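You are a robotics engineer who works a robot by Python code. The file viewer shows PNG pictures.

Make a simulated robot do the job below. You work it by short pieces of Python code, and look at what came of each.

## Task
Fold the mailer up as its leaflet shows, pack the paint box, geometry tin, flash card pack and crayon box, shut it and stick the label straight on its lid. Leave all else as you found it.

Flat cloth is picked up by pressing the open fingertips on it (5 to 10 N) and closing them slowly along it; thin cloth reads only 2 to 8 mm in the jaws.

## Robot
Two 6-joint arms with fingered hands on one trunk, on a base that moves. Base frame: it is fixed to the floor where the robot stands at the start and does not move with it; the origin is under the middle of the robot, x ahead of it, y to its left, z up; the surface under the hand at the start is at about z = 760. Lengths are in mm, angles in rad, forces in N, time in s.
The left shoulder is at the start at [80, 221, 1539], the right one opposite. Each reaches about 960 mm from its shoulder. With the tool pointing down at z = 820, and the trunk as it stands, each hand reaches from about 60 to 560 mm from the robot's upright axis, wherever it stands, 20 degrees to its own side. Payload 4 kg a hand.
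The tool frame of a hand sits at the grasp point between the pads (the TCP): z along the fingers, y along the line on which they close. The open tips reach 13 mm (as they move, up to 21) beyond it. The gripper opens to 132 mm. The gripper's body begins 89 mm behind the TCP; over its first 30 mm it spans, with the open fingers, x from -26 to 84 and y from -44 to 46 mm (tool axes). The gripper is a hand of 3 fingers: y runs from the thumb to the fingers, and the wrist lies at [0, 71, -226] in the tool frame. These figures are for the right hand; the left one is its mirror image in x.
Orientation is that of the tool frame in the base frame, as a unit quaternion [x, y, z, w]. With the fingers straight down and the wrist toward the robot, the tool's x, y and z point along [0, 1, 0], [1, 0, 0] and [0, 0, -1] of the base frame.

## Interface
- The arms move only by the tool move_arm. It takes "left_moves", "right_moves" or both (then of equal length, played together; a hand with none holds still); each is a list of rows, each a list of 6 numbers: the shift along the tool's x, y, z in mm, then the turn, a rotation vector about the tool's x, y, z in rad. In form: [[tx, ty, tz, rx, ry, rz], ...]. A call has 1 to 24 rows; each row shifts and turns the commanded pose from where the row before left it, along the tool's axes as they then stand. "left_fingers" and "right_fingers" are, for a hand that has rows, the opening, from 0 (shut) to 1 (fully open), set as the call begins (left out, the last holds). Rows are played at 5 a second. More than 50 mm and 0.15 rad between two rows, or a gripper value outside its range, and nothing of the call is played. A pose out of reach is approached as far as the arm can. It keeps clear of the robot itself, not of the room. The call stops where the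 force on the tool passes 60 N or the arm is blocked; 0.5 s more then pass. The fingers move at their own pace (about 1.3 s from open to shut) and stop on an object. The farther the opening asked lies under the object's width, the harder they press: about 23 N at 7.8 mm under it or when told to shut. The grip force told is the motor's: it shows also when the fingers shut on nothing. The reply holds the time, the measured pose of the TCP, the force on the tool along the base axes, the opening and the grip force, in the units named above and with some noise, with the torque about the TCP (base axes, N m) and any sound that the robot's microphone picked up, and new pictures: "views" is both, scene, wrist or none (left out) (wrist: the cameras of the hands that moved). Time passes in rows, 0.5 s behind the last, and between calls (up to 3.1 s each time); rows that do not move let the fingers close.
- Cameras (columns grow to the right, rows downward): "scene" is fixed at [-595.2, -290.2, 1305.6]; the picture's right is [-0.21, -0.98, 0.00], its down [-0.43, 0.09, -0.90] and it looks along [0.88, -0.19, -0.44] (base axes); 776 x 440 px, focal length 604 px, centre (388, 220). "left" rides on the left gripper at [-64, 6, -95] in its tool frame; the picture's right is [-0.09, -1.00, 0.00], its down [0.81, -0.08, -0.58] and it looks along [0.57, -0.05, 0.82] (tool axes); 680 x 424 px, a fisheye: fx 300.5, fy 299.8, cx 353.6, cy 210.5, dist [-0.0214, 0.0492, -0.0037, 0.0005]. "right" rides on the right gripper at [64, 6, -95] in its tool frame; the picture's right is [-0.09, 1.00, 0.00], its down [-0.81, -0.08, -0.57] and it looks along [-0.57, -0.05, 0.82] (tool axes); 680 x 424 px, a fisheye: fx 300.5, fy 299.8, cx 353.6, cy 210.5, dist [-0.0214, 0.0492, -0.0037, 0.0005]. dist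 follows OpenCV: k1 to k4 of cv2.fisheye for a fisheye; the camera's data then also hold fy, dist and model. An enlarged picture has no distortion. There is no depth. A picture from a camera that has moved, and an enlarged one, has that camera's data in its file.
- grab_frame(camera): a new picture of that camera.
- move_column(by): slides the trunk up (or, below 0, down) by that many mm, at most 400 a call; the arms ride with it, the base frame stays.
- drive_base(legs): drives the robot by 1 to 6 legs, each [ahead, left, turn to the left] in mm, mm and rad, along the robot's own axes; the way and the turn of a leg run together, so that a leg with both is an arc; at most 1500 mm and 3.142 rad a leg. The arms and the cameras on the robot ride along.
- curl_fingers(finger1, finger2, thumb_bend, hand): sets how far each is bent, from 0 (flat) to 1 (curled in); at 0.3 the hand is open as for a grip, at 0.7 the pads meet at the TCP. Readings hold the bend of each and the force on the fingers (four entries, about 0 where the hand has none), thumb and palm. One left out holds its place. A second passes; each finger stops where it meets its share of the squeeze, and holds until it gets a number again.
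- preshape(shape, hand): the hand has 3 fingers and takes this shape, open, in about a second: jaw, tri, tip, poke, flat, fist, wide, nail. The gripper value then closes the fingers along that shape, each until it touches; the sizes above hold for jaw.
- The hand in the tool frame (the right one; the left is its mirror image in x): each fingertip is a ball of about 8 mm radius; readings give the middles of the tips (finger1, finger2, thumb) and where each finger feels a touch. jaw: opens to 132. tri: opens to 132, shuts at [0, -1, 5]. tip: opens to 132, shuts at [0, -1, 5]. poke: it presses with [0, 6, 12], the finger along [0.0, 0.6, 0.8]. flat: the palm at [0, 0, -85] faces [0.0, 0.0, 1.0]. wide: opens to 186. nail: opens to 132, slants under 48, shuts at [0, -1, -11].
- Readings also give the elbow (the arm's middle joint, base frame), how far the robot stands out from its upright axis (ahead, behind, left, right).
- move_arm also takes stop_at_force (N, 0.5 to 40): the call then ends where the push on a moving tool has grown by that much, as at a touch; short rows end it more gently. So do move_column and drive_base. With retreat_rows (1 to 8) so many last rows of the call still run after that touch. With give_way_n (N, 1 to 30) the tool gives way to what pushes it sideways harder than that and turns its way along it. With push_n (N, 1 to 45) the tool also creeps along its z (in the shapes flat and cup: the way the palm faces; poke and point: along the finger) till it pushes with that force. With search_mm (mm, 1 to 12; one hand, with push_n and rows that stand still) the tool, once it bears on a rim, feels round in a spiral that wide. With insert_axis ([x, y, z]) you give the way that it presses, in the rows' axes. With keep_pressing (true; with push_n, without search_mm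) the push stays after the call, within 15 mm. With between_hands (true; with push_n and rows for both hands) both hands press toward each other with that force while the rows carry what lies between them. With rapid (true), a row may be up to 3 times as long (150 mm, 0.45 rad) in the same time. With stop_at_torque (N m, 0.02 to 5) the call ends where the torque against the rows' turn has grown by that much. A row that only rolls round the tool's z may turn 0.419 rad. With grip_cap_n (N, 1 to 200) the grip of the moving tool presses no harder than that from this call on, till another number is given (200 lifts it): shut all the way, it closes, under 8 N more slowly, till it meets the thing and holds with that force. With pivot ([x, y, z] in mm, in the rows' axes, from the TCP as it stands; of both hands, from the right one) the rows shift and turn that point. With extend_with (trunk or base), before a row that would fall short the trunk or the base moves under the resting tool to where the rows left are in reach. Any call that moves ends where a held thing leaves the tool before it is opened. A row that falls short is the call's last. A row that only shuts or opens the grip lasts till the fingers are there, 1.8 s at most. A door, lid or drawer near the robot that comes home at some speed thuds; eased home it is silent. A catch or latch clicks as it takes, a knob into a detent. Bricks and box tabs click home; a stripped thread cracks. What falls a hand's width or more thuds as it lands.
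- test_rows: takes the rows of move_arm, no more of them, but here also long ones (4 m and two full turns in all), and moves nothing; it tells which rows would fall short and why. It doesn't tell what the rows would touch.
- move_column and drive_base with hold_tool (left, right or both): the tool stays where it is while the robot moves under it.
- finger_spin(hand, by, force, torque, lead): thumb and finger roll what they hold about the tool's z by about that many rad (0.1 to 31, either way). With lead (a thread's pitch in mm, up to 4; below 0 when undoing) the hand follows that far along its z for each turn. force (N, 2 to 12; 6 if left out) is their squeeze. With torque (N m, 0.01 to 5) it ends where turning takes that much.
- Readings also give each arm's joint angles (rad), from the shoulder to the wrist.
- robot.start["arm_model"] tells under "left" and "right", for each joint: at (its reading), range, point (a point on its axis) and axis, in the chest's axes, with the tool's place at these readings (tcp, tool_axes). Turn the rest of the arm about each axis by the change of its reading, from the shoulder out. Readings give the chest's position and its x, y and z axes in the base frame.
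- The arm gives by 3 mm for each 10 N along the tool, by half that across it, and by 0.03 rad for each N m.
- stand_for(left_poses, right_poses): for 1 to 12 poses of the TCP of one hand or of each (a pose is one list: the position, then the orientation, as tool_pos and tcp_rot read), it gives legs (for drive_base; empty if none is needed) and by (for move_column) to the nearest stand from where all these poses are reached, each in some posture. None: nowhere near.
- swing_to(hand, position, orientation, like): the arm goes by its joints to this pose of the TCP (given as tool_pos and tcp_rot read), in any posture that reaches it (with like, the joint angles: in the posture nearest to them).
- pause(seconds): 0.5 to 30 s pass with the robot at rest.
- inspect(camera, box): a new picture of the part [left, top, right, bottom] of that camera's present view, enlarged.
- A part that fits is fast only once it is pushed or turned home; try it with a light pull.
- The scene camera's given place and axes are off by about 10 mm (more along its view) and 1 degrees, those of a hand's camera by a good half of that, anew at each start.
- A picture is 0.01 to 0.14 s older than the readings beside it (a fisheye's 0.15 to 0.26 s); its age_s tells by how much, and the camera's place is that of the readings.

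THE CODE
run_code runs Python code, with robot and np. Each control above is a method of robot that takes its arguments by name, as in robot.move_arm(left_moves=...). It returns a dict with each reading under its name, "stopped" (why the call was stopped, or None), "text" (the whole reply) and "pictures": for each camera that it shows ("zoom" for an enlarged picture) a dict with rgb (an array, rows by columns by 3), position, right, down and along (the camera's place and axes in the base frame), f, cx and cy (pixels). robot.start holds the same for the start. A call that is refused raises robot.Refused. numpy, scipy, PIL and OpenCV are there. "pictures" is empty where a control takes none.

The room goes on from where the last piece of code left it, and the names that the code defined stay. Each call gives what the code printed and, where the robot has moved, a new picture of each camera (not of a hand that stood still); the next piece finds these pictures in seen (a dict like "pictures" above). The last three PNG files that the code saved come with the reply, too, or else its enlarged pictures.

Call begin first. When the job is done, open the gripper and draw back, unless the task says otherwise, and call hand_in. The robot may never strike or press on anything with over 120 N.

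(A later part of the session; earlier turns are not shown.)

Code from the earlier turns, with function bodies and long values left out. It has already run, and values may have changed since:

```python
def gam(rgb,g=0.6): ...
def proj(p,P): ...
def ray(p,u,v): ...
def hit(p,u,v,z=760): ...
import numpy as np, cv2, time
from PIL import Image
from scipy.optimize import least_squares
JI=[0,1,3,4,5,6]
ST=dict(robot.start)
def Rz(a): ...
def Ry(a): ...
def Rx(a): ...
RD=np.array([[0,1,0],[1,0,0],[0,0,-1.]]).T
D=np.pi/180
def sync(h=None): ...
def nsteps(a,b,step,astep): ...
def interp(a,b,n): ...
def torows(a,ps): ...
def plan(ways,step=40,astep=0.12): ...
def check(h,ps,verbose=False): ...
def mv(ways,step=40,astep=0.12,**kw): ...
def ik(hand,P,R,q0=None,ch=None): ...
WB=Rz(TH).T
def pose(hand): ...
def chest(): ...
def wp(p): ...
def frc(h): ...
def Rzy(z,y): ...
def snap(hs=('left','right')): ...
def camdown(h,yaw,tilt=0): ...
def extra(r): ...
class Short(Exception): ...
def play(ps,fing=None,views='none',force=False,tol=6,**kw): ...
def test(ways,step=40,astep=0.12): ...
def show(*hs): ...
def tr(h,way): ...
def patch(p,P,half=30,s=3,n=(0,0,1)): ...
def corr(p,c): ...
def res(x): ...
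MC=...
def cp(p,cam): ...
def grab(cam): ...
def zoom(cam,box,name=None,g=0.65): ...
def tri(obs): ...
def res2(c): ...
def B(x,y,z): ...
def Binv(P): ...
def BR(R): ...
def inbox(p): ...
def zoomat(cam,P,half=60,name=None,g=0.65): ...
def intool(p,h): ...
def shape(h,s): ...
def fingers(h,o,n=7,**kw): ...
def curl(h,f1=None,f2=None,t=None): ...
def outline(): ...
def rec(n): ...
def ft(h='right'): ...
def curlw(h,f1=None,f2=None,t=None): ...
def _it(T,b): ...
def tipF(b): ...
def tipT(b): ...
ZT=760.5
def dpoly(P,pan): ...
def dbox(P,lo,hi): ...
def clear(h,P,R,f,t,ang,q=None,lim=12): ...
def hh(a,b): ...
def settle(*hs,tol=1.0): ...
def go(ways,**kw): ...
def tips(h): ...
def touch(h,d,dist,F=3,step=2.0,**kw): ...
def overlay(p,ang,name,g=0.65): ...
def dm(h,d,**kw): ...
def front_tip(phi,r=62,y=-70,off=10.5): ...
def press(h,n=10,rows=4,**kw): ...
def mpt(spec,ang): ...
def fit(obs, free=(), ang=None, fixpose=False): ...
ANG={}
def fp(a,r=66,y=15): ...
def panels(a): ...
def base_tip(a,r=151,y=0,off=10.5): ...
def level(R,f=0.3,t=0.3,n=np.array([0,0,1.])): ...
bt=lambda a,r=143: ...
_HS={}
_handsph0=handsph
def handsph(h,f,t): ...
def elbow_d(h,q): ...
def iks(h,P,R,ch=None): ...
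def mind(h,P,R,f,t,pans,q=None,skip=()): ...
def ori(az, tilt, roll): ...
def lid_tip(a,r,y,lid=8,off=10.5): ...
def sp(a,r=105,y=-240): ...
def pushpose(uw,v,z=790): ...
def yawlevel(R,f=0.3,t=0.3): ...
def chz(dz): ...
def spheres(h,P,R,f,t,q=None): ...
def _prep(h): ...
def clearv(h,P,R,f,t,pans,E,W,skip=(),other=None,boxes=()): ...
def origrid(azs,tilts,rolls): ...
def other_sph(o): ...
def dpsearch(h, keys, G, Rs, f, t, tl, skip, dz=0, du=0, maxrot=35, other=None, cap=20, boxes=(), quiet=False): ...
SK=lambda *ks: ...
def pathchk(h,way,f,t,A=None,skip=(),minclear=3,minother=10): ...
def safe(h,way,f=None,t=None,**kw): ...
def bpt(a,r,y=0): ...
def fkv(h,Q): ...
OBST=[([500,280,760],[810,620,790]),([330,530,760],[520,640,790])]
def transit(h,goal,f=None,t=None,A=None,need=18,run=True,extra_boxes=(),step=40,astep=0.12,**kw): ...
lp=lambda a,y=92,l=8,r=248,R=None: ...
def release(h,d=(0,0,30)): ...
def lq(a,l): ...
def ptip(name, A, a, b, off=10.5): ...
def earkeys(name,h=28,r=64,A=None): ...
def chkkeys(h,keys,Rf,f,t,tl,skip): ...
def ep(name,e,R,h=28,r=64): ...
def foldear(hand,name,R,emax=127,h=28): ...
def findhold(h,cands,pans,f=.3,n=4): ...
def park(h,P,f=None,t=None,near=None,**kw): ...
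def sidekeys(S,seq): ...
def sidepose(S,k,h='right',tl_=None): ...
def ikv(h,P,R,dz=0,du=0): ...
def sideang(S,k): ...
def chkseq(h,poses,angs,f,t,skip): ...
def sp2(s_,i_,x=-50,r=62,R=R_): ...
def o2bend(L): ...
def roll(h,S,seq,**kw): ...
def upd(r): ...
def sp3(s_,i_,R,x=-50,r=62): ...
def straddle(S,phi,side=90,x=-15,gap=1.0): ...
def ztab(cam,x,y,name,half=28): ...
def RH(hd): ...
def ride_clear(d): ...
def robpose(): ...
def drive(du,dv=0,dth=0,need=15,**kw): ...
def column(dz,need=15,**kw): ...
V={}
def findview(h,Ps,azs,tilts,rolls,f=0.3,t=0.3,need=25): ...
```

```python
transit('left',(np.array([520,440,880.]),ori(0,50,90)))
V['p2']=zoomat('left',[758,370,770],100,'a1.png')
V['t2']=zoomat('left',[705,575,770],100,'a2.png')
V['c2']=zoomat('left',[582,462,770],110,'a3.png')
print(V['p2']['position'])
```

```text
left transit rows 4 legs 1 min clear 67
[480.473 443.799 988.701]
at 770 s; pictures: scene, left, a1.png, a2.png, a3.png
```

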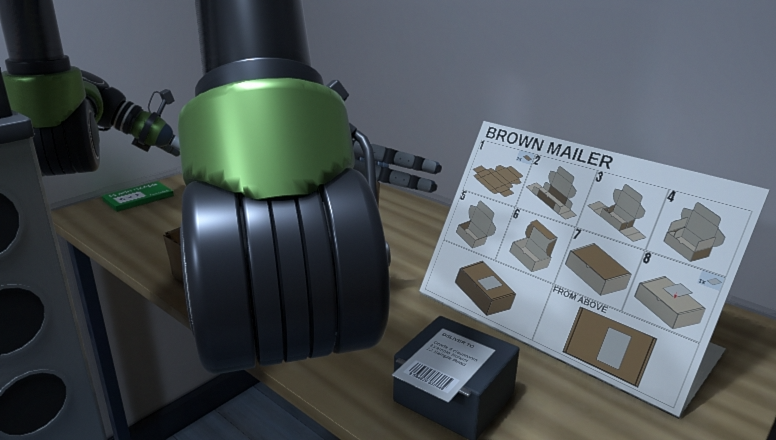

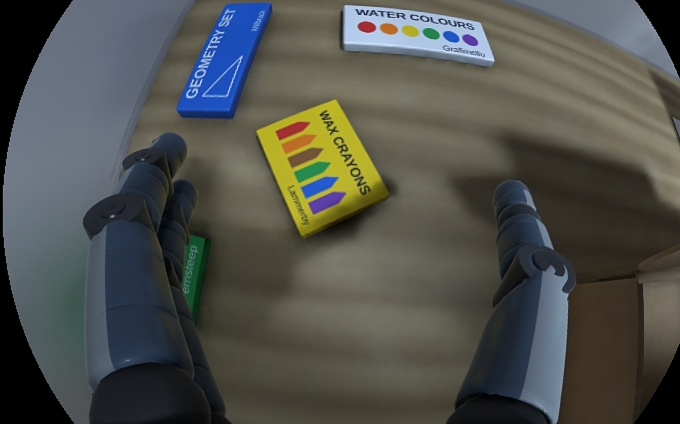

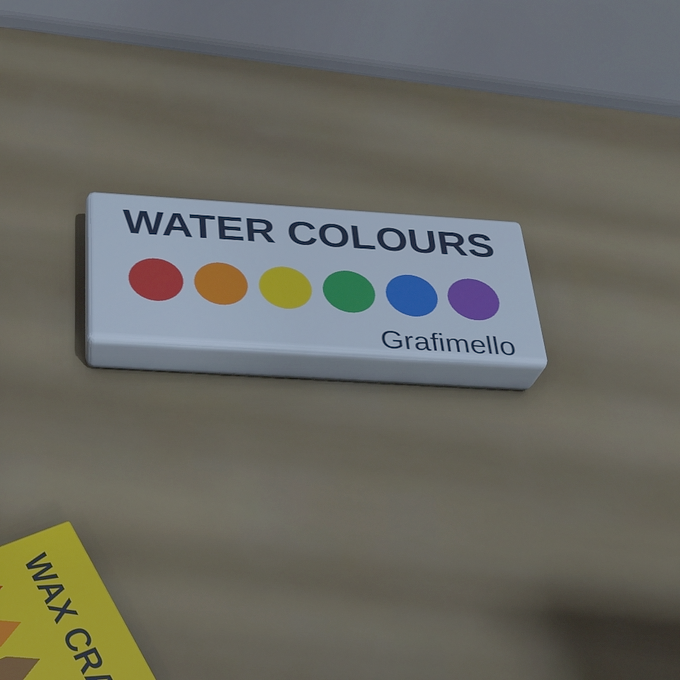

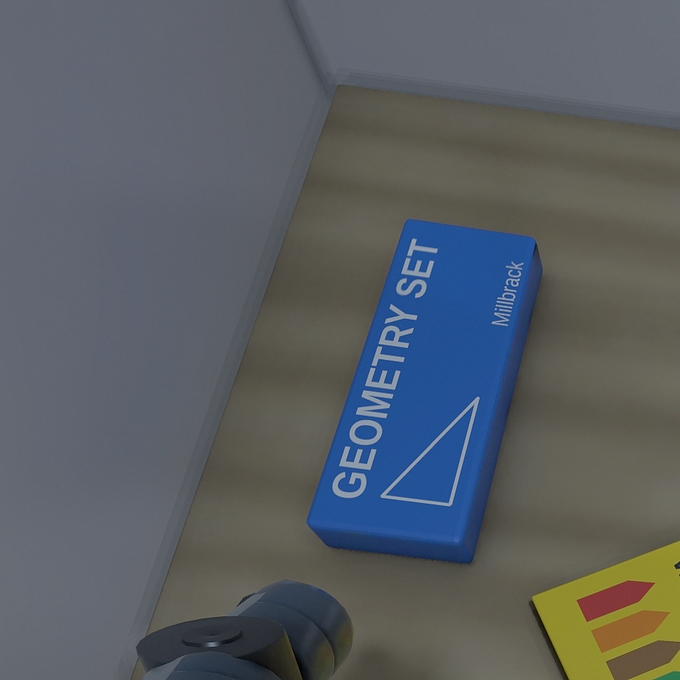

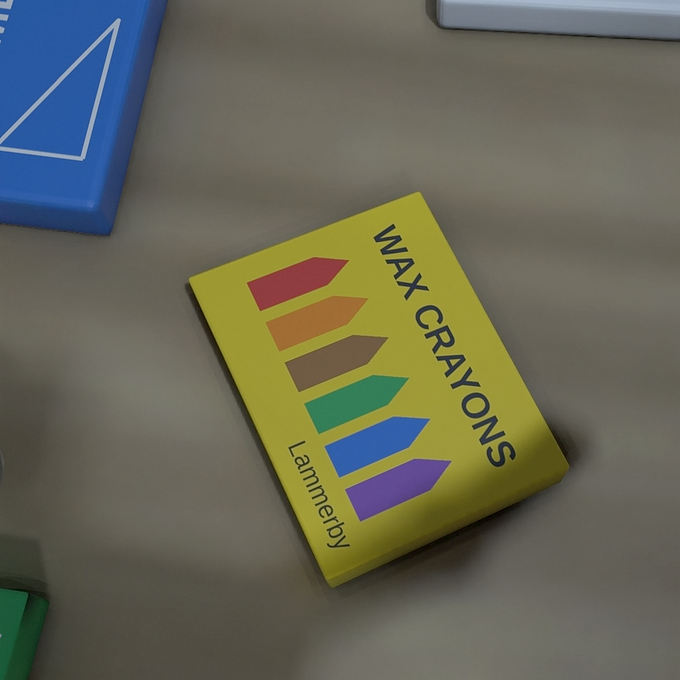

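```python
open('lib15.py','w').write('''
IT=globals().get('IT',{})
def cub(x,s):
    return np.r_[x[:2]+(Rz(x[2]*D)@[s[0]*x[3]/2,s[1]*x[4]/2,0])[:2],x[6]+s[2]*x[5]]
def fitcub(name,obs,x0,fixsize=False,z0=ZT,zw=3.0):
    x0=np.r_[x0[:6],z0]
    def rs(x):
        e=[]
        for p,s,uv in obs:
            d=ray(p,*uv);w=cub(x,s)-p['position'];e+=list(w-d*(w@d))
        return np.r_[e,(x-x0)*np.r_[0.001,0.001,0.001,[30 if fixsize else 0.001]*3,zw]]
    s=least_squares(rs,x0);IT[name]=s.x
    print(name,s.x.round(1),'res',np.linalg.norm(s.fun[:-7].reshape(-1,3),axis=1).round(1))
def drawcub(im,p,x,col=(255,0,255)):
    for zz in(0,1):
        Vv=np.array([cub(x,(a,b,zz)) for a,b in((1,1),(1,-1),(-1,-1),(-1,1),(1,1))]);Vv=np.concatenate([np.linspace(Vv[i],Vv[i+1],8) for i in range(4)])
        uv=proj(p,Vv)
        if np.isfinite(uv).all() and np.abs(uv).max()<1e4: cv2.polylines(im,[(uv*8).astype(np.int32)],True,col,1,cv2.LINE_AA,3)
    return im
''');exec(open('lib15.py').read())
o=lambda k,l:[(V[k],s,uv) for s,uv in l]
fitcub('paint',o('p1',[((1,-1,1),(107,236)),((-1,-1,1),(548,360)),((1,1,1),(62,408)),((-1,1,1),(511,531)),((1,1,0),(63,425)),((-1,1,0),(496,544))])+o('p2',[((1,-1,1),(88,192)),((-1,-1,1),(520,223)),((1,1,1),(87,339)),((-1,1,1),(548,363)),((1,1,0),(87,367)),((-1,1,0),(529,390))]),[758,370,92,170,76,14],zw=0.3)
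fitcub('tin',o('t1',[((1,1,1),(415,225)),((1,-1,1),(530,269)),((-1,1,1),(281,531)),((-1,-1,0),(408,585))])+o('t2',[((1,1,1),(407,219)),((1,-1,1),(535,237)),((-1,1,1),(306,523)),((-1,-1,1),(461,541)),((-1,-1,0),(472,563)),((-1,1,0),(327,548)),((1,-1,0),(543,267))]),[705,575,0,165,58,18],zw=0.3)
fitcub('cray',o('c1',[((1,1,1),(225,229)),((1,-1,1),(449,191)),((-1,1,1),(278,527)),((-1,-1,1),(507,484))])+o('c2',[((1,1,1),(189,279)),((1,-1,1),(420,192)),((-1,1,1),(329,583)),((-1,-1,1),(569,466)),((-1,-1,0),(560,481))]),[582,462,30,100,72,17],zw=0.3)
for k in ('t1','t2'): print(hit(V[k],*{'t1':(380,20),'t2':(338,85)}[k],760.5))
```

```text
paint [754.9 367.3  94.2 169.3  67.9  12.2 760.1] res [1.1 1.2 1.  1.5 0.5 0.7 1.  1.2 0.5 0.9 0.6 1.2]
tin [703.3 569.5  -1.9 158.8  56.7  13.3 759.6] res [0.5 0.2 0.2 0.5 0.6 0.1 0.3 0.5 0.3 1.1 0.6]
cray [580.1 458.8  29.6  99.   74.5  10.9 758.3] res [0.4 0.6 1.1 0.6 0.3 0.6 1.3 0.7 0.6]
[886.632 654.009 760.5  ]
[883.21  652.329 760.5  ]
at 770 s; pictures: none, as the robot has not moved
```

```python
fingers('left',90/132,4)
x=IT['paint'];Rg=RH(x[2]+90)
for z in(775,830,870,930):
    q,mg,ed,E,W=ikv('left',np.array([[x[0],x[1],z]]),Rg[None]);print(z,q.round(2),mg,ed)
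transit('left',(np.array([x[0],x[1],850]),Rg))
show('left')
p=grab('left');im=drawcub(np.ascontiguousarray(gam(p['rgb'],0.65)),p,x);Image.fromarray(im).save('a1.png')
```

```text
775 [[ 0.24  0.39  1.02  0.17 -0.73  2.88]] [0.12] [375.489]
830 [[ 0.24  0.36  1.23  0.14 -0.91  2.92]] [0.082] [364.944]
870 [[ 0.24  0.36  1.35  0.13 -1.03  2.94]] [0.063] [363.835]
930 [[ 0.24  0.38  1.5   0.12 -1.19  2.96]] [0.04] [370.143]
left transit rows 18 legs 3 min clear 21
left P [753.9 368.7 849.8] z [-0. -0. -1.] y [-1.   -0.07  0.  ] F [ 0.2  0.7 -0.7] open 90.4 grip 0.1 ff [0.0, 0.0, 0.0, 0.0, 0.0, 0.1] q [ 0.25  0.35  1.32  0.14 -0.98  2.92]
at 778 s; pictures: scene, left, a1.png
```

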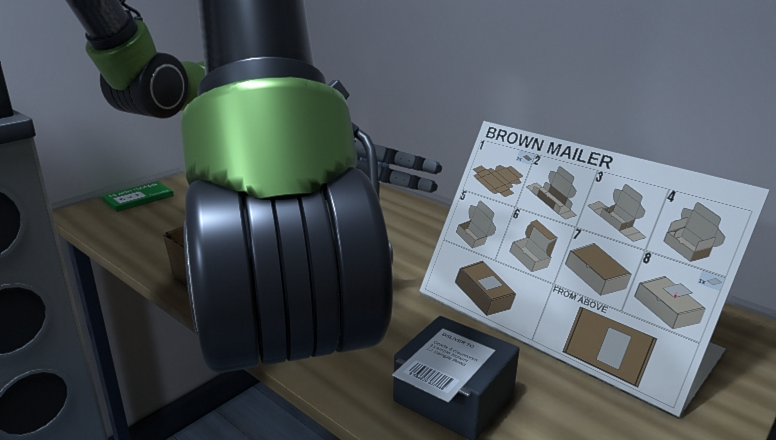

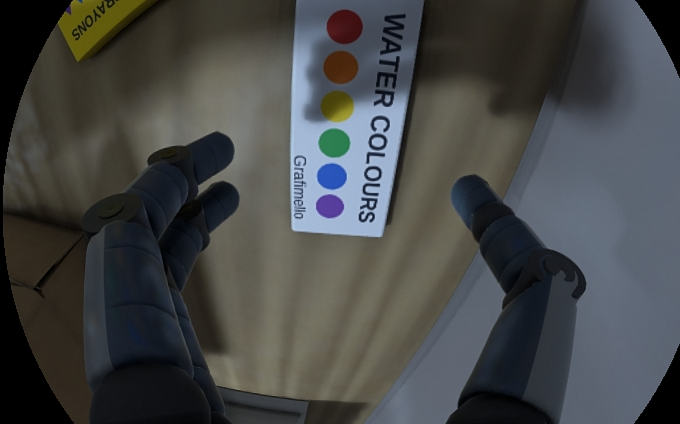

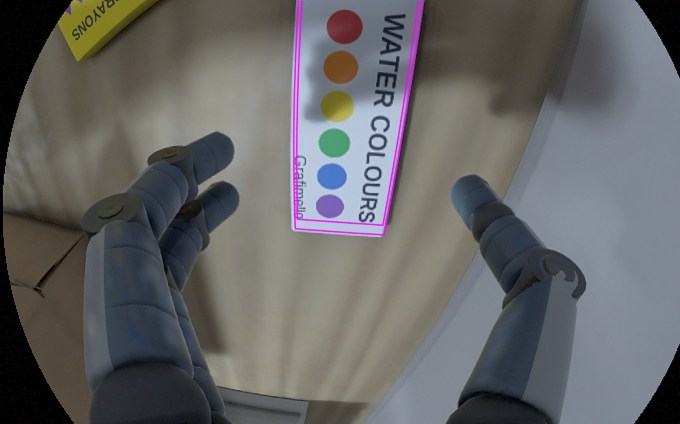

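```python
open('lib16.py','w').write('''
def pickdown(h,c,R,zt=783):
    go({h:[(np.array([c[0],c[1],zt]),R)]},step=15,stop_at_force=4)
    r=touch(h,[0,0,-1],14,F=2.5,step=1.0)
    show(h);print('tips',tips(h).round(1));return r
''');exec(open('lib16.py').read())
pickdown('left',IT['paint'][:2]+[-1,0],Rg)
```

```text
! stopped in row 12 (left hand): the force on the tool changed by as much as was asked; the commanded pose now lies on the row's line, as far along as the tool got
STOP: stopped in row 12 (left hand): the force on the tool changed by as much as was asked; the commanded pose now lies on the row's line, as far along as the tool got
left P [753.6 365.9 773.7] z [-0.01 -0.   -1.  ] y [-1.   -0.07  0.01] F [-0.8  0.4  0.8] open 88.7 grip 0.1 ff [0.0, 0.3, 0.1, 0.0, 0.1, 0.0] q [ 0.25  0.38  1.05  0.18 -0.75  2.87]
tips [[700.  374.1 769. ]
 [701.3 350.2 768.5]
 [807.4 369.9 769.3]]
at 784 s; pictures: scene, left
```

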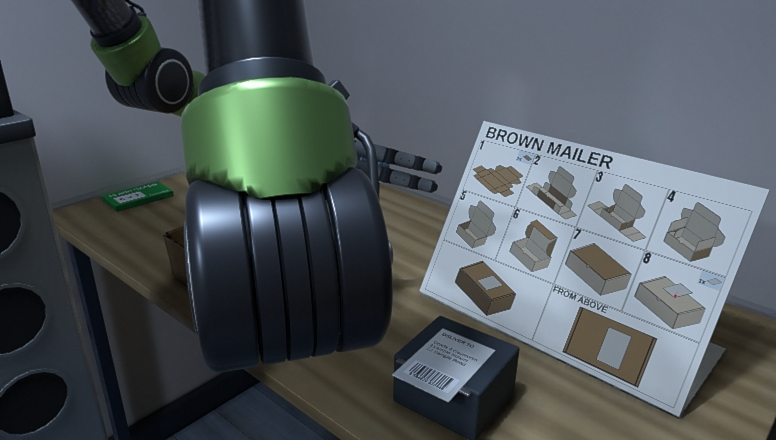

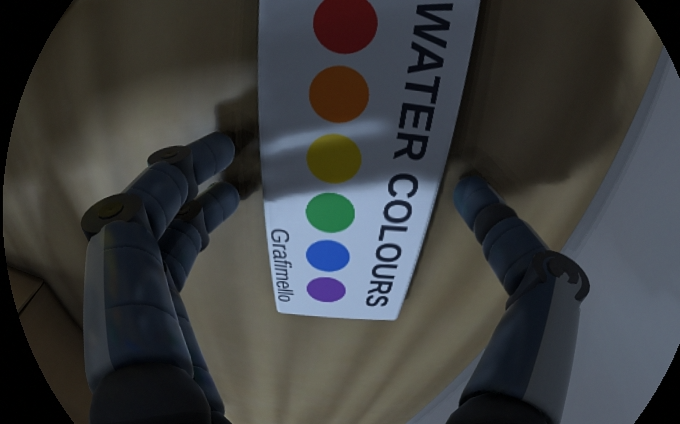

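```python
dm('left',[0,0,0.4])
fingers('left',0.0,6,grip_cap_n=18);show('left');print(tips('left').round(1))
dm('left',[0,0,12],step=3);r=upd(robot.pause(seconds=1.0));show('left');print(tips('left').round(1),ST['left_torque'])
```

```text
left P [753.  366.5 774.4] z [-0.01 -0.   -1.  ] y [-1.   -0.07  0.01] F [-0.6  0.8  0. ] open 64.0 grip 18.1 ff [9.2, 9.2, 0.1, 0.1, 17.5, 0.0] q [ 0.25  0.38  1.05  0.18 -0.75  2.87]
[[711.5 374.8 769.4]
 [712.8 351.8 770. ]
 [792.7 369.3 771.1]]
left P [752.9 366.  784.9] z [-0. -0. -1.] y [-1.   -0.07  0.01] F [-0.2 -0.4 -1.9] open 64.0 grip 17.9 ff [9.1, 8.5, 0.0, 0.1, 17.7, 0.0] q [ 0.25  0.37  1.1   0.17 -0.79  2.88]
[[711.4 374.3 779.8]
 [712.7 351.3 780.4]
 [792.6 368.9 781.7]] [0.02, 0.05, 0.0]
at 789 s; pictures: scene, left
```

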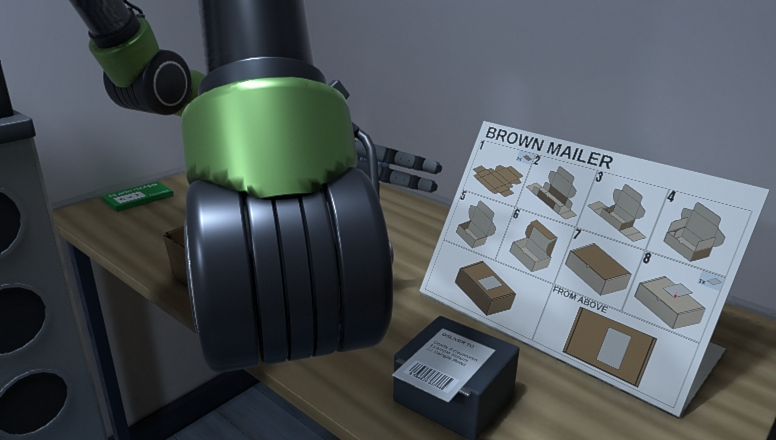

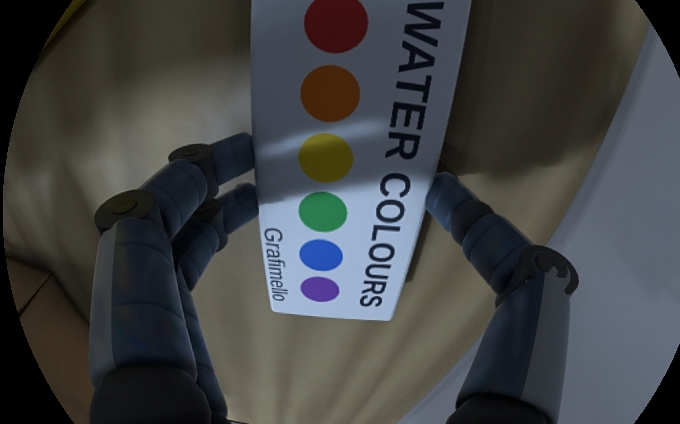

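```python
open('lib17.py','w').write('''
HELD={'left':None,'right':None}
def sethold(h,L=None,W=None,H=None,zc=0,xc=0):
    _HS.clear()
    if L is None: HELD[h]=None;return
    r=max(H/2,6)
    HELD[h]=(np.array([(xc+a,b,zc) for a in np.linspace(-L/2+r/2,L/2-r/2,int(L/16)+2) for b in np.linspace(-W/2+r/2,W/2-r/2,int(W/25)+2)]),r)
def handsph(h,f,t):
    k=(h,str(f),t)
    if k not in _HS:
        n,c,r=_handsph0(h,f,t)
        if HELD[h] is not None: n=list(n)+['held']*len(HELD[h][0]);c=np.r_[c,HELD[h][0]];r=np.r_[r,[HELD[h][1]]*len(HELD[h][0])]
        _HS[k]=(n,c,r)
    return _HS[k]
def evalposes(h,ps,f=None,t=None,A=None,skip=(),boxes=None,dz=0,du=0,other=True):
    b=ST[h+'_bend'];f=min(b[0],.72) if f is None else f;t=min(b[2],.72) if t is None else t
    P=np.array([p[0] for p in ps],float);R=np.array([p[1] for p in ps]);q,mg,ed,E,W=ikv(h,P,R,dz,du)
    c,w=clearv(h,P,R,f,t,[panels(ANG if A is None else A)],E,W,skip,other_sph('left' if h=='right' else 'right') if other else None,OBST if boxes is None else boxes)
    return q,mg,ed,c,w
''');exec(open('lib17.py').read())
sethold('left',170,68,14,zc=7)
go({'left':[(np.array([745,366,835.]),Rg)]},step=10)
hs=np.arange(184,-181,-13.)
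for P in [(640,420,830),(600,440,830),(560,440,830),(500,440,830),(450,440,830),(400,440,830)]:
    q,mg,ed,c,w=evalposes('left',[(np.array(P),RH(a)) for a in hs])
    print(P,'mg',mg.round(2),'ed',ed.min().round(),'c',c.min().round(),w[c.argmin()])
show('left')
```

```text
(640, 420, 830) mg [ 0.29  0.57  0.77  0.64  0.5   0.37  0.24  0.13  0.02 -0.06 -0.13 -0.17 -0.2  -0.19 -0.17 -0.12 -0.05  0.04  0.14  0.26  0.39  0.52  0.66  0.78
  0.53  0.25 -0.05  0.09  0.38] ed 274.0 c 26.0 held-BX0
(600, 440, 830) mg [ 0.39  0.65  0.71  0.57  0.43  0.3   0.17  0.05 -0.05 -0.13 -0.2  -0.24 -0.26 -0.25 -0.21 -0.15 -0.07  0.03  0.15  0.27  0.4   0.54  0.68  0.7
  0.45  0.16 -0.12  0.19  0.47] ed 247.0 c 26.0 held-BX0
(560, 440, 830) mg [ 0.44  0.7   0.66  0.52  0.38  0.24  0.12 -0.   -0.11 -0.19 -0.26 -0.3  -0.31 -0.29 -0.25 -0.18 -0.09  0.01  0.13  0.27  0.4   0.54  0.68  0.66
  0.4   0.1  -0.07  0.24  0.53] ed 213.0 c 26.0 held-BX0
(500, 440, 830) mg [ 0.55  0.7   0.59  0.45  0.3   0.17  0.04 -0.08 -0.18 -0.27 -0.33 -0.36 -0.36 -0.33 -0.28 -0.2  -0.1   0.02  0.14  0.28  0.43  0.57  0.7   0.59
  0.31 -0.    0.05  0.36  0.63] ed 162.0 c 26.0 held-BX0
(450, 440, 830) mg [ 0.59  0.62  0.53  0.38  0.23  0.1  -0.03 -0.14 -0.24 -0.31 -0.37 -0.39 -0.38 -0.34 -0.27 -0.18 -0.08  0.04  0.18  0.32  0.47  0.62  0.6   0.52
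  0.22 -0.12  0.18  0.49  0.6 ] ed 121.0 c 26.0 held-BX0
(400, 440, 830) mg [ 0.52  0.55  0.45  0.3   0.16  0.02 -0.1  -0.2  -0.29 -0.35 -0.39 -0.4  -0.38 -0.32 -0.25 -0.15 -0.04  0.09  0.23  0.38  0.54  0.54  0.51  0.41
  0.07  0.01  0.35  0.51  0.53] ed 85.0 c 26.0 held-BX1
left P [743.9 365.6 834.8] z [-0. -0. -1.] y [-1.   -0.08  0.  ] F [ 0.2  1.  -1.7] open 64.0 grip 17.9 ff [9.0, 8.6, 0.0, 0.0, 17.6, 0.0] q [ 0.25  0.32  1.32  0.14 -0.96  2.92]
at 792 s; pictures: scene, left
```

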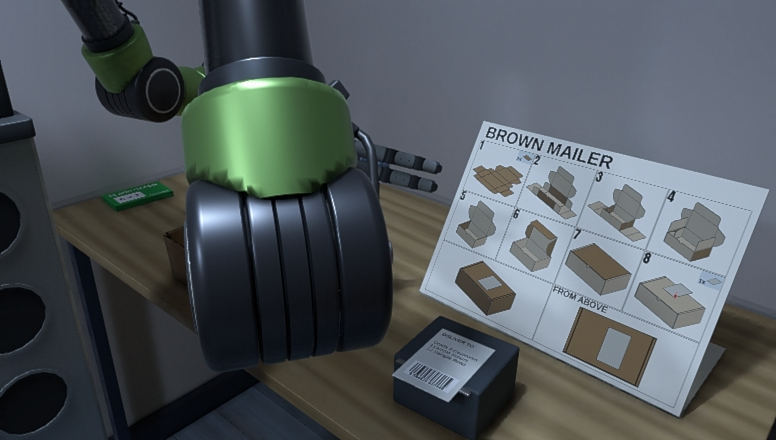

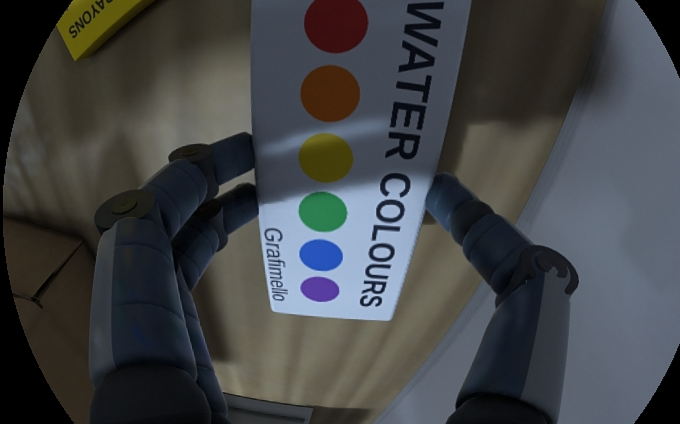

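```python
goal=(B(3,0,900),BR(RH(-180)))
ps_=transit('left',goal,run=False,need=25,step=30,astep=0.1)
q,mg,ed,c,w=evalposes('left',ps_)
for i in range(0,len(ps_),3):
    P,R=ps_[i];print(i,P.round(),'tilt %.0f'%(np.arccos(-R[2,2])/D),'hd %.0f'%(np.arctan2(R[1,1],R[0,1])/D),q[i].round(2),round(c[i]),w[i],round(ed[i]))
```

```text
Traceback (most recent call last):
  File "code140", line 3, in <module>
    ps_=transit('left',goal,run=False,need=25,step=30,astep=0.1)
Short: no transit found; start 31 held-BX0 goal 21 tprox-lid
at 792 s; pictures: none, as the robot has not moved
```

```python
def RT(hd,tilt,az=25): return Rz(az*D)@Ry(-tilt*D)@Rz((hd-az)*D)@RD
def densify(h,way,step=25,astep=0.1): return plan({h:way},step,astep)[h]
def report(h,way,n=3,**kw):
    ps=densify(h,way);q,mg,ed,c,w=evalposes(h,ps,**kw)
    for i in list(range(0,len(ps),n))+[len(ps)-1]:
        P,R=ps[i];print(i,P.round(),'tilt %.0f'%(np.arccos(-R[2,2])/D),'hd %.0f'%(np.arctan2(R[1,1],R[0,1])/D),q[i].round(2),'mg %.2f'%mg[i],round(c[i]),w[i],round(ed[i]))
    print('min mg %.2f ed %.0f clear %.0f %s jump %.2f'%(mg.min(),ed.min(),c.min(),w[c.argmin()],np.abs(np.diff(q,axis=0)).max() if len(q)>1 else 0))
a=np.array
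way=[(a([680,400,850.]),RT(150,0)),(a([630,430,865.]),RT(100,12)),(a([610,440,875.]),RT(60,24)),(a([600,440,880.]),RT(25,28)),(a([590,440,880.]),RT(-15,24)),(a([560,440,880.]),RT(-55,12)),(a([480,420,885.]),RT(-90,0)),(a([410,370,895.]),RT(-105,0)),(a([380,280,900.]),RT(-130,0)),(a([385,190,900.]),RT(-160,0)),(a([395,96,900.]),RT(-180,0))]
report('left',way)
```

```text
0 [734. 372. 838.] tilt 0 hd 178 [ 0.28  0.3   1.34  0.24 -0.98  2.77] mg 0.24 34 held-BX0 347
3 [702. 389. 845.] tilt 0 hd 161 [ 0.37  0.26  1.42  0.47 -1.16  2.36] mg 0.64 41 held-BX0 335
6 [674. 403. 852.] tilt 1 hd 144 [ 0.45  0.24  1.47  0.61 -1.35  2.04] mg 0.65 47 held-BX0 329
9 [658. 413. 857.] tilt 5 hd 128 [ 0.49  0.22  1.51  0.67 -1.52  1.74] mg 0.49 45 held-BX0 323
12 [641. 423. 862.] tilt 9 hd 111 [ 0.53  0.21  1.54  0.69 -1.69  1.45] mg 0.32 45 held-BX0 319
15 [628. 431. 866.] tilt 13 hd 96 [ 0.56  0.2   1.57  0.66 -1.84  1.17] mg 0.17 42 held-BX0 315
18 [620. 435. 870.] tilt 18 hd 82 [ 0.55  0.18  1.61  0.56 -1.93  0.92] mg 0.07 41 held-BX0 308
21 [612. 439. 874.] tilt 23 hd 67 [ 0.54  0.15  1.66  0.44 -2.    0.65] mg 0.01 42 held-BX0 298
24 [607. 440. 876.] tilt 25 hd 52 [ 0.52  0.13  1.7   0.28 -2.05  0.39] mg -0.04 47 held-BX0 292
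27 [603. 440. 879.] tilt 27 hd 36 [ 0.48  0.12  1.73  0.11 -2.07  0.14] mg -0.06 56 held-BX0 286
30 [599. 440. 880.] tilt 28 hd 19 [ 0.45  0.1   1.75 -0.07 -2.07 -0.12] mg -0.06 59 ttip-BX0 280
33 [595. 440. 880.] tilt 26 hd 3 [ 0.41  0.1   1.75 -0.24 -2.06 -0.37] mg -0.05 57 held-BX0 278
36 [591. 440. 880.] tilt 24 hd -13 [ 0.37  0.09  1.76 -0.41 -2.01 -0.61] mg -0.00 52 held-BX0 273
39 [582. 440. 880.] tilt 21 hd -27 [ 0.35  0.07  1.77 -0.53 -1.96 -0.88] mg 0.05 49 held-BX0 267
42 [571. 440. 880.] tilt 16 hd -41 [ 0.34  0.05  1.79 -0.63 -1.88 -1.15] mg 0.12 53 held-BX0 261
45 [560. 440. 880.] tilt 12 hd -55 [ 0.33  0.03  1.81 -0.71 -1.79 -1.4 ] mg 0.21 61 held-BX0 252
48 [526. 431. 882.] tilt 7 hd -70 [ 0.34 -0.06  1.92 -0.7  -1.7  -1.68] mg 0.31 75 held-BX0 220
51 [491. 423. 884.] tilt 2 hd -85 [ 0.36 -0.15  2.01 -0.66 -1.6  -1.95] mg 0.41 66 fprox-dustL 190
54 [445. 395. 890.] tilt 0 hd -98 [ 0.35 -0.31  2.17 -0.61 -1.51 -2.13] mg 0.40 57 fprox-dustL 134
code141:7: RuntimeWarning: invalid value encountered in arccos
  P,R=ps[i];print(i,P.round(),'tilt %.0f'%(np.arccos(-R[2,2])/D),'hd %.0f'%(np.arctan2(R[1,1],R[0,1])/D),q[i].round(2),'mg %.2f'%mg[i],round(c[i]),w[i],round(ed[i]))
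57 [404. 352. 896.] tilt nan hd -110 [ 0.26 -0.5   2.31 -0.56 -1.4  -2.2 ] mg 0.25 24 held-dustL 93
60 [386. 298. 899.] tilt 0 hd -125 [ 0.03 -0.62  2.39 -0.56 -1.34 -2.21] mg 0.18 16 held-dustL 121
63 [382. 250. 900.] tilt 0 hd -140 [-0.22 -0.67  2.41 -0.56 -1.31 -2.2 ] mg 0.15 28 held-lid 171
66 [384. 205. 900.] tilt 0 hd -155 [-0.44 -0.66  2.41 -0.54 -1.29 -2.25] mg 0.16 39 held-stripL 211
69 [390. 143. 900.] tilt 0 hd -170 [-0.68 -0.59  2.37 -0.52 -1.32 -2.28] mg 0.19 39 held-stripL 238
71 [395.  96. 900.] tilt 0 hd -180 [-0.81 -0.51  2.33 -0.5  -1.33 -2.34] mg 0.23 34 tprox-lid 241
min mg -0.06 ed 93 clear 16 held-dustL jump 0.14
at 792 s; pictures: none, as the robot has not moved
```

```python
way=[(a([690,400,860.]),RH(172)),(a([620,420,900.]),RH(170))]
report('left',way,n=4)
safe('left',way,step=20,astep=0.08)
drive(-150);show()
way=[(a([385,400,900.]),RH(176))]
report('left',way,n=2)
```

```text
0 [727. 377. 843.] tilt 0 hd -180 [ 0.29  0.29  1.38  0.22 -1.    2.79] mg 0.21 39 held-BX0 342
4 [655. 410. 880.] tilt 0 hd 171 [ 0.43  0.15  1.66  0.39 -1.24  2.53] mg 0.48 76 held-BX0 299
6 [620. 420. 900.] tilt 0 hd 170 [ 0.49  0.1   1.8   0.43 -1.34  2.49] mg 0.52 92 held-dustL 278
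min mg 0.21 ed 278 clear 39 held-BX0 jump 0.12
left OK clear (55.0, 'arm', 'dustL', '1/11') other (255, 'arm', 'wrist') elbow 278 margin 0.16 err 0 ok
{'left': (42, 'held-dustL'), 'right': (25, 'ttip-dustR')}
robot (array([-43.1,  12.1]), 0.005) None
left P [460.6 419.6 902.2] z [ 0.01  0.   -1.  ] y [-0.98  0.18 -0.01] F [-0.7 -0.7 -0.2] open 64.0 grip 18.7 ff [9.2, 8.5, 0.0, 0.0, 17.6, 0.0] q [ 0.5   0.09  1.8   0.43 -1.34  2.48]
right P [ 299.9 -169.7 1022.4] z [ 0.82 -0.47 -0.34] y [-0.41 -0.88  0.24] F [-0.2 -0.4  0. ] open 130.5 grip 0.1 ff [0.0, 0.0, 0.1, 0.0, 0.0, 0.1] q [-0.99 -0.82  2.43 -0.95 -0.88  2.72]
0 [442. 415. 902.] tilt 0 hd 171 [ 0.5   0.04  1.85  0.42 -1.33  2.5 ] mg 0.50 51 held-dustL 259
2 [404. 405. 901.] tilt 0 hd 174 [ 0.52 -0.06  1.97  0.39 -1.33  2.54] mg 0.46 72 held-dustL 221
3 [385. 400. 900.] tilt 0 hd 176 [ 0.53 -0.11  2.02  0.38 -1.33  2.56] mg 0.44 85 held-dustL 202
min mg 0.44 ed 202 clear 51 held-dustL jump 0.06
at 796 s; pictures: scene, right, left
```

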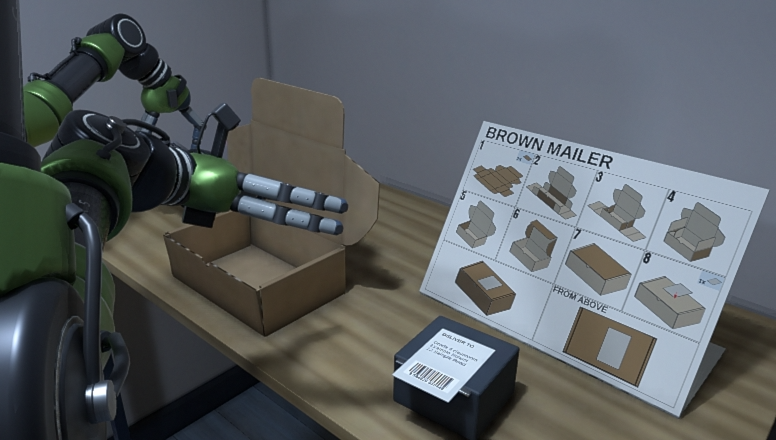

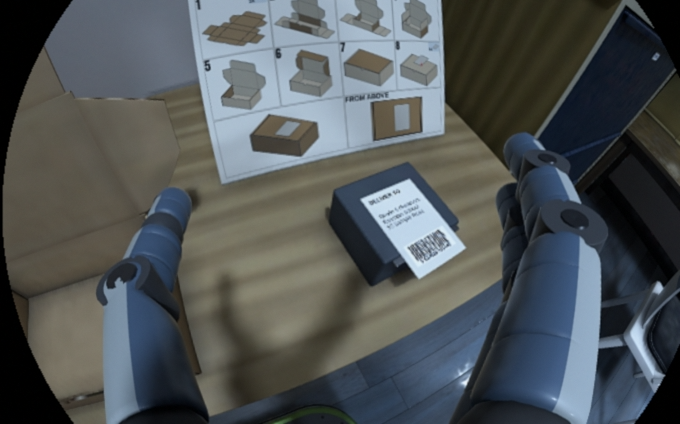

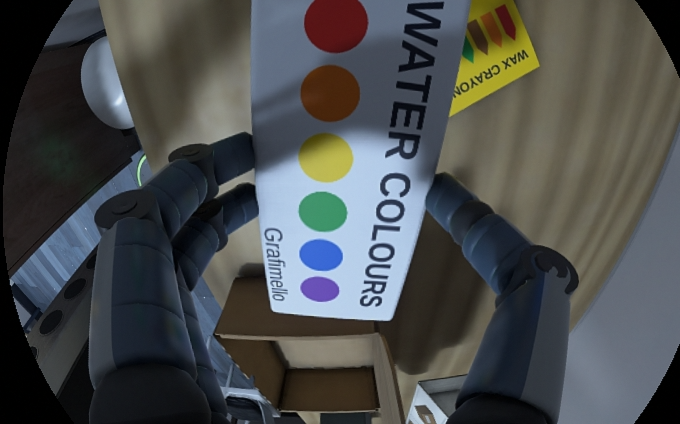

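```python
safe('left',way,step=20)
for o in findview('right',[(170,-480,1080),(120,-520,1100)],[-120,-100,-80],[60,80],[-90],need=25): print(o)
print(WB@np.array([-595.2,-290.2,1305.6]))
```

```text
left OK clear (48.6, 'held', 'dustL', '1/6') other (226, 'arm', 'wrist') elbow 202 margin 0.45 err 0 ok
[-110.165 -652.949 1305.6  ]
at 799 s; pictures: scene, right, left
```

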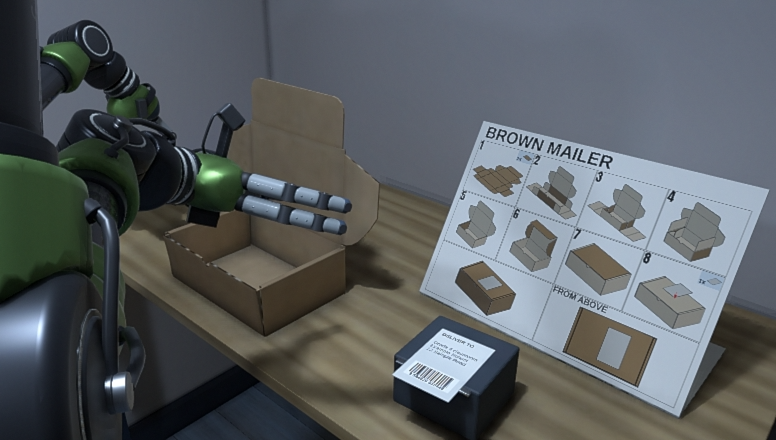

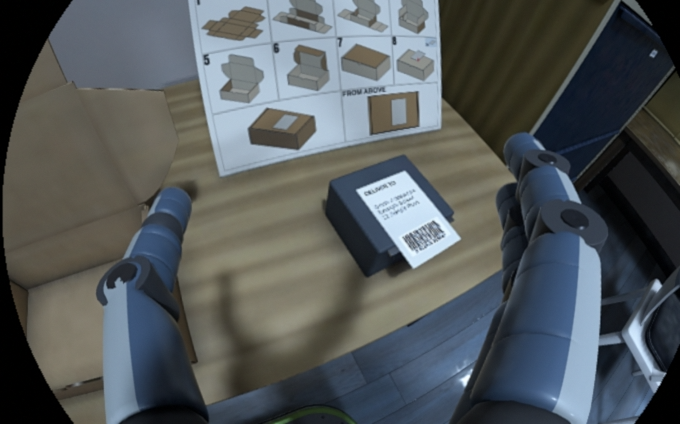

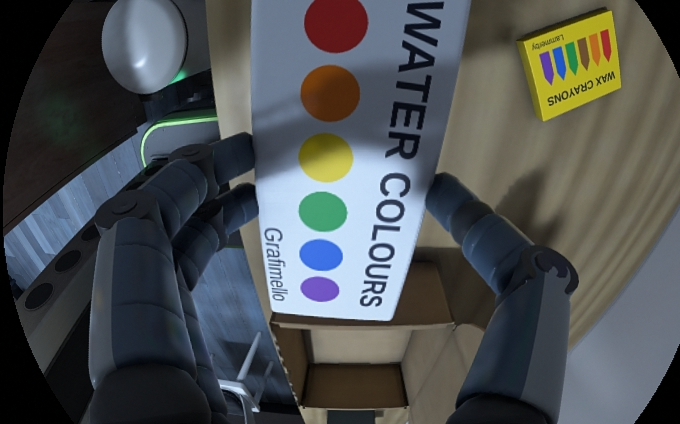

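```python
open('lib18.py','w').write('''
CAMP={'left':np.array([-64,6,-95.]),'right':np.array([64,6,-95.])}
def lookat(h,Cs,T,need=25,maxoff=22,f=None,t=None,n=5,near=None,A=None,boxes=None):
    # poses whose camera stands at one of Cs and sees T near the middle/top of the picture; sorted by joint distance
    b=ST[h+'_bend'];f=min(b[0],.72) if f is None else f;t=min(b[2],.72) if t is None else t
    G,Rs=origrid(range(-180,180,15),range(0,101,10),range(-180,180,15));out=[];q0=np.array(ST[h+'_joint angles'])[JI] if near is None else near
    for Cc in Cs:
        Cc=np.array(Cc,float);d=np.array(T,float)-Cc;d/=np.linalg.norm(d)
        ax=MC[h]@np.array([0,-0.15,1.]);ax/=np.linalg.norm(ax)
        k=np.where((Rs@ax)@d>np.cos(maxoff*D))[0]
        P=Cc-Rs[k]@CAMP[h];q,mg,ed,E,W=ikv(h,P,Rs[k]);ok=np.where((mg>0.1)&(ed>138))[0]
        if not len(ok): continue
        c,w=clearv(h,P[ok],Rs[k][ok],f,t,[panels(ANG if A is None else A)],E[ok],W[ok],(),other_sph('left' if h=='right' else 'right'),OBST if boxes is None else boxes)
        for i,j in enumerate(ok):
            if c[i]>need: out.append((float(np.linalg.norm((q[j]-q0)*[2,2,2,.8,1,.6])),P[j],Rs[k[j]],G[k[j]],round(float(c[i])),round(float(mg[j]),2),int(ed[j]),q[j].round(2)))
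    out.sort(key=lambda o:o[0])
    for o in out[:n]: print(round(o[0],2),o[1].round(),*o[3:])
    return [(o[1],o[2]) for o in out]
''');exec(open('lib18.py').read())
sync('right');show('right');print(chest()[0])
L=lookat('right',[(330,-250,1100),(300,-330,1100),(380,-300,1050)],(-110,-653,750))
```

```text
right P [ 306.8 -168.5 1021.4] z [ 0.81 -0.47 -0.35] y [-0.41 -0.88  0.24] F [ 1.   0.  -0.4] open 130.5 grip 0.0 ff [0.0, 0.1, 0.0, 0.0, 0.0, 0.1] q [-1.   -0.82  2.43 -0.96 -0.89  2.73]
[ -39.052   13.297 1421.6  ]
1.84 [ 286. -310. 1013.] (-105, 70, -60) 99 0.31 179 [-0.4  -0.3   2.19 -0.98 -1.69  2.67]
1.86 [ 283. -324. 1026.] (-105, 80, -60) 99 0.32 179 [-0.41 -0.31  2.12 -1.12 -1.69  2.62]
1.88 [ 278. -327. 1033.] (-90, 70, -30) 99 0.17 169 [-0.32 -0.4   2.39 -0.67 -1.77  2.01]
1.89 [ 272. -309. 1021.] (-105, 70, -45) 99 0.19 177 [-0.39 -0.31  2.26 -0.84 -1.81  2.43]
1.89 [ 268. -321. 1035.] (-105, 80, -45) 99 0.19 179 [-0.4  -0.31  2.19 -0.99 -1.82  2.38]
at 799 s; pictures: none, as the robot has not moved
```

```python
transit('right',L[0])
p=grab('right');im=np.ascontiguousarray(gam(p['rgb'],0.55))
for z in range(0,1400,100):
    uv=proj(p,np.array([[-110,-653,z]],float))[0]
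    if np.isfinite(uv).all(): cv2.circle(im,(int(uv[0]),int(uv[1])),2,(255,0,0),-1)
for u in range(-400,401,100):
    uv=proj(p,np.array([[u,-560,0]],float))[0]
    if np.isfinite(uv).all(): cv2.circle(im,(int(uv[0]),int(uv[1])),2,(0,255,0),-1)
Image.fromarray(im).save('a1.png');print(ST['stands out'] if 'stands out' in ST else '')
```

```text
right transit rows 11 legs 1 min clear 16
[503.0, 290.0, 474.0, 347.0]
at 802 s; pictures: scene, right, a1.png
```

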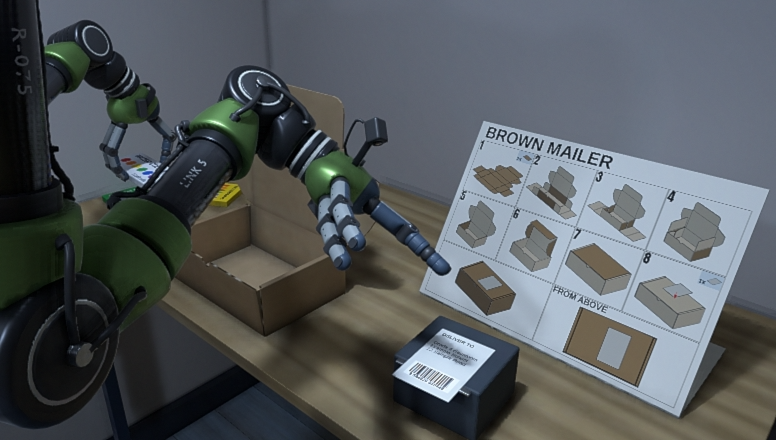

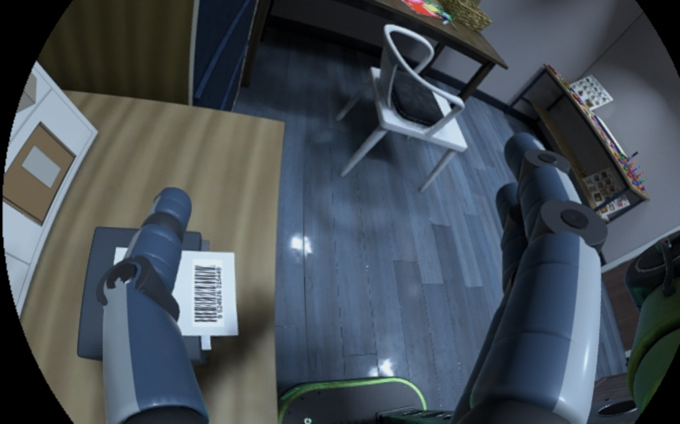

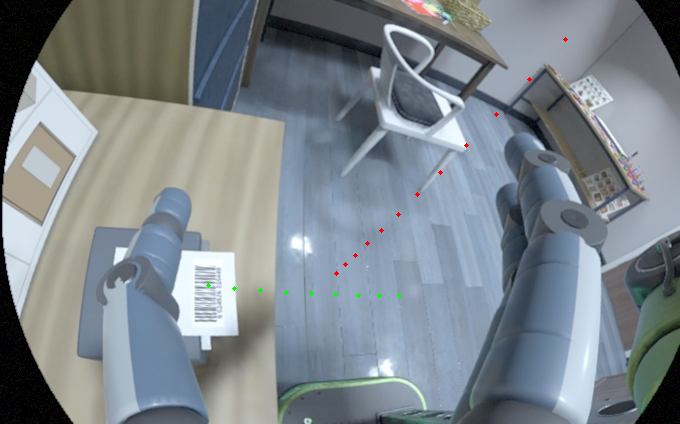

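```python
_drive=drive
def drive(du,dv=0,dth=0,**kw):
    r=_drive(du,dv,dth,**kw);upd(robot.pause(seconds=1.0));sync();print('settled',robpose());return r
V['l1']=zoomat('right',[360,-320,835],130,'a1.png')
drive(0,-260);show()
way=[(B(0,0,900),BR(RH(180))),(B(3,0,779),BR(RH(180)))]
report('left',way,n=2)
```

```text
{'left': (38, 'held-stripL'), 'right': (99, '')}
robot (array([ -41.7, -245.5]), 0.007) None
settled (array([ -41.7, -245.3]), 0.007)
left P [386.  138.9 900. ] z [-0.    0.01 -1.  ] y [-1.    0.07  0.  ] F [ 0.5 -0.7 -0.8] open 64.0 grip 17.9 ff [9.2, 8.5, 0.0, 0.0, 17.6, 0.0] q [ 0.55 -0.13  2.05  0.39 -1.34  2.54]
right P [ 284.1 -571.4 1014.2] z [-0.24 -0.91 -0.34] y [-0.88  0.06  0.47] F [0.4 0.1 0.2] open 130.5 grip 0.1 ff [0.0, 0.0, 0.0, 0.0, 0.0, 0.0] q [-0.42 -0.31  2.2  -0.98 -1.7   2.68]
0 [392. 117. 900.] tilt 0 hd 178 [ 0.46 -0.14  2.06  0.32 -1.3   2.65] mg 0.35 37 tprox-lid 192
2 [399.  96. 876.] tilt 0 hd 180 [ 0.39 -0.16  2.01  0.27 -1.2   2.74] mg 0.26 28 tprox-lid 183
4 [400.  96. 827.] tilt 0 hd 180 [ 0.38 -0.17  1.87  0.28 -1.06  2.7 ] mg 0.31 21 tprox-lid 180
6 [401.  96. 779.] tilt 0 hd 180 [ 0.38 -0.16  1.73  0.31 -0.93  2.65] mg 0.35 2 held-base 183
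6 [401.  96. 779.] tilt 0 hd 180 [ 0.38 -0.16  1.73  0.31 -0.93  2.65] mg 0.35 2 held-base 183
min mg 0.25 ed 180 clear 2 held-base jump 0.10
at 805 s; pictures: scene, right, left, a1.png
```

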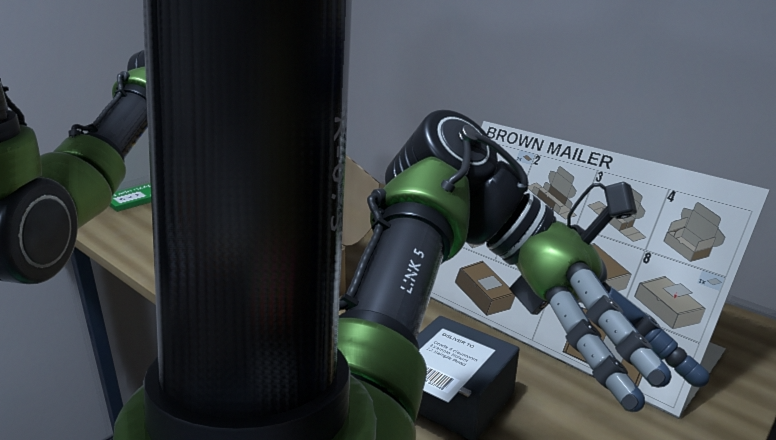

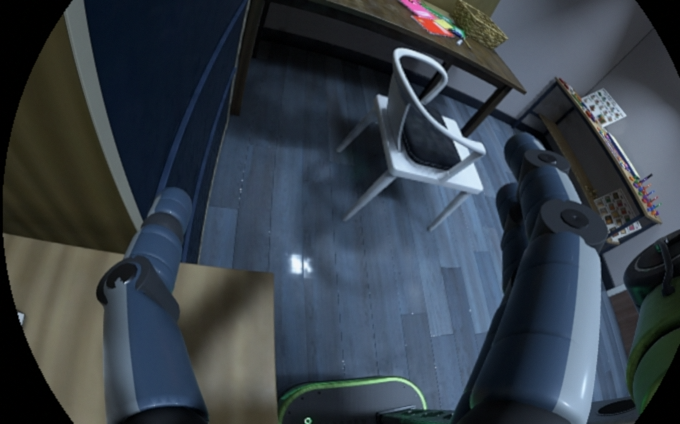

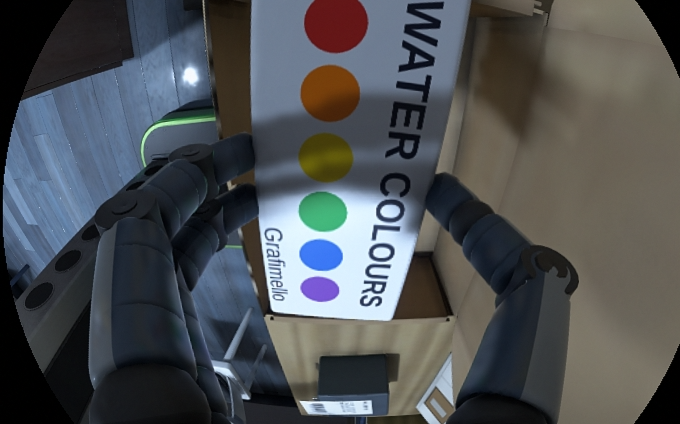

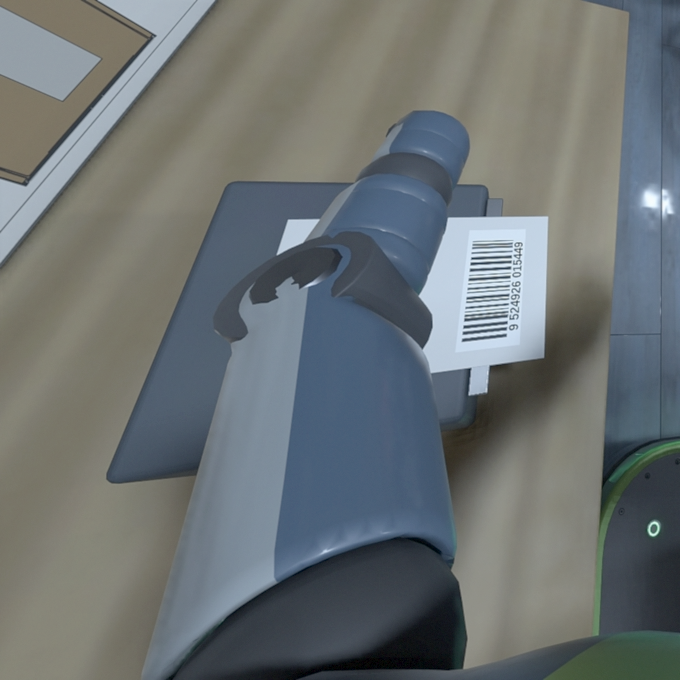

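```python
safe('left',[(B(0,0,900),BR(RH(180)))],step=15)
p=grab('left');overlay(p,ANG,'a1.png',g=0.55)
V['b1']=zoom('left',[230,250,480,406],'a2.png',g=0.55)
overlay(V['b1'],ANG,'a3.png',g=0.55)
```

```text
left OK clear (31.2, 'tprox', 'lid', '3/3') other (277, 'arm', 'wrist') elbow 187 margin 0.25 err 0 ok
at 808 s; pictures: scene, left, a1.png, a2.png, a3.png
```

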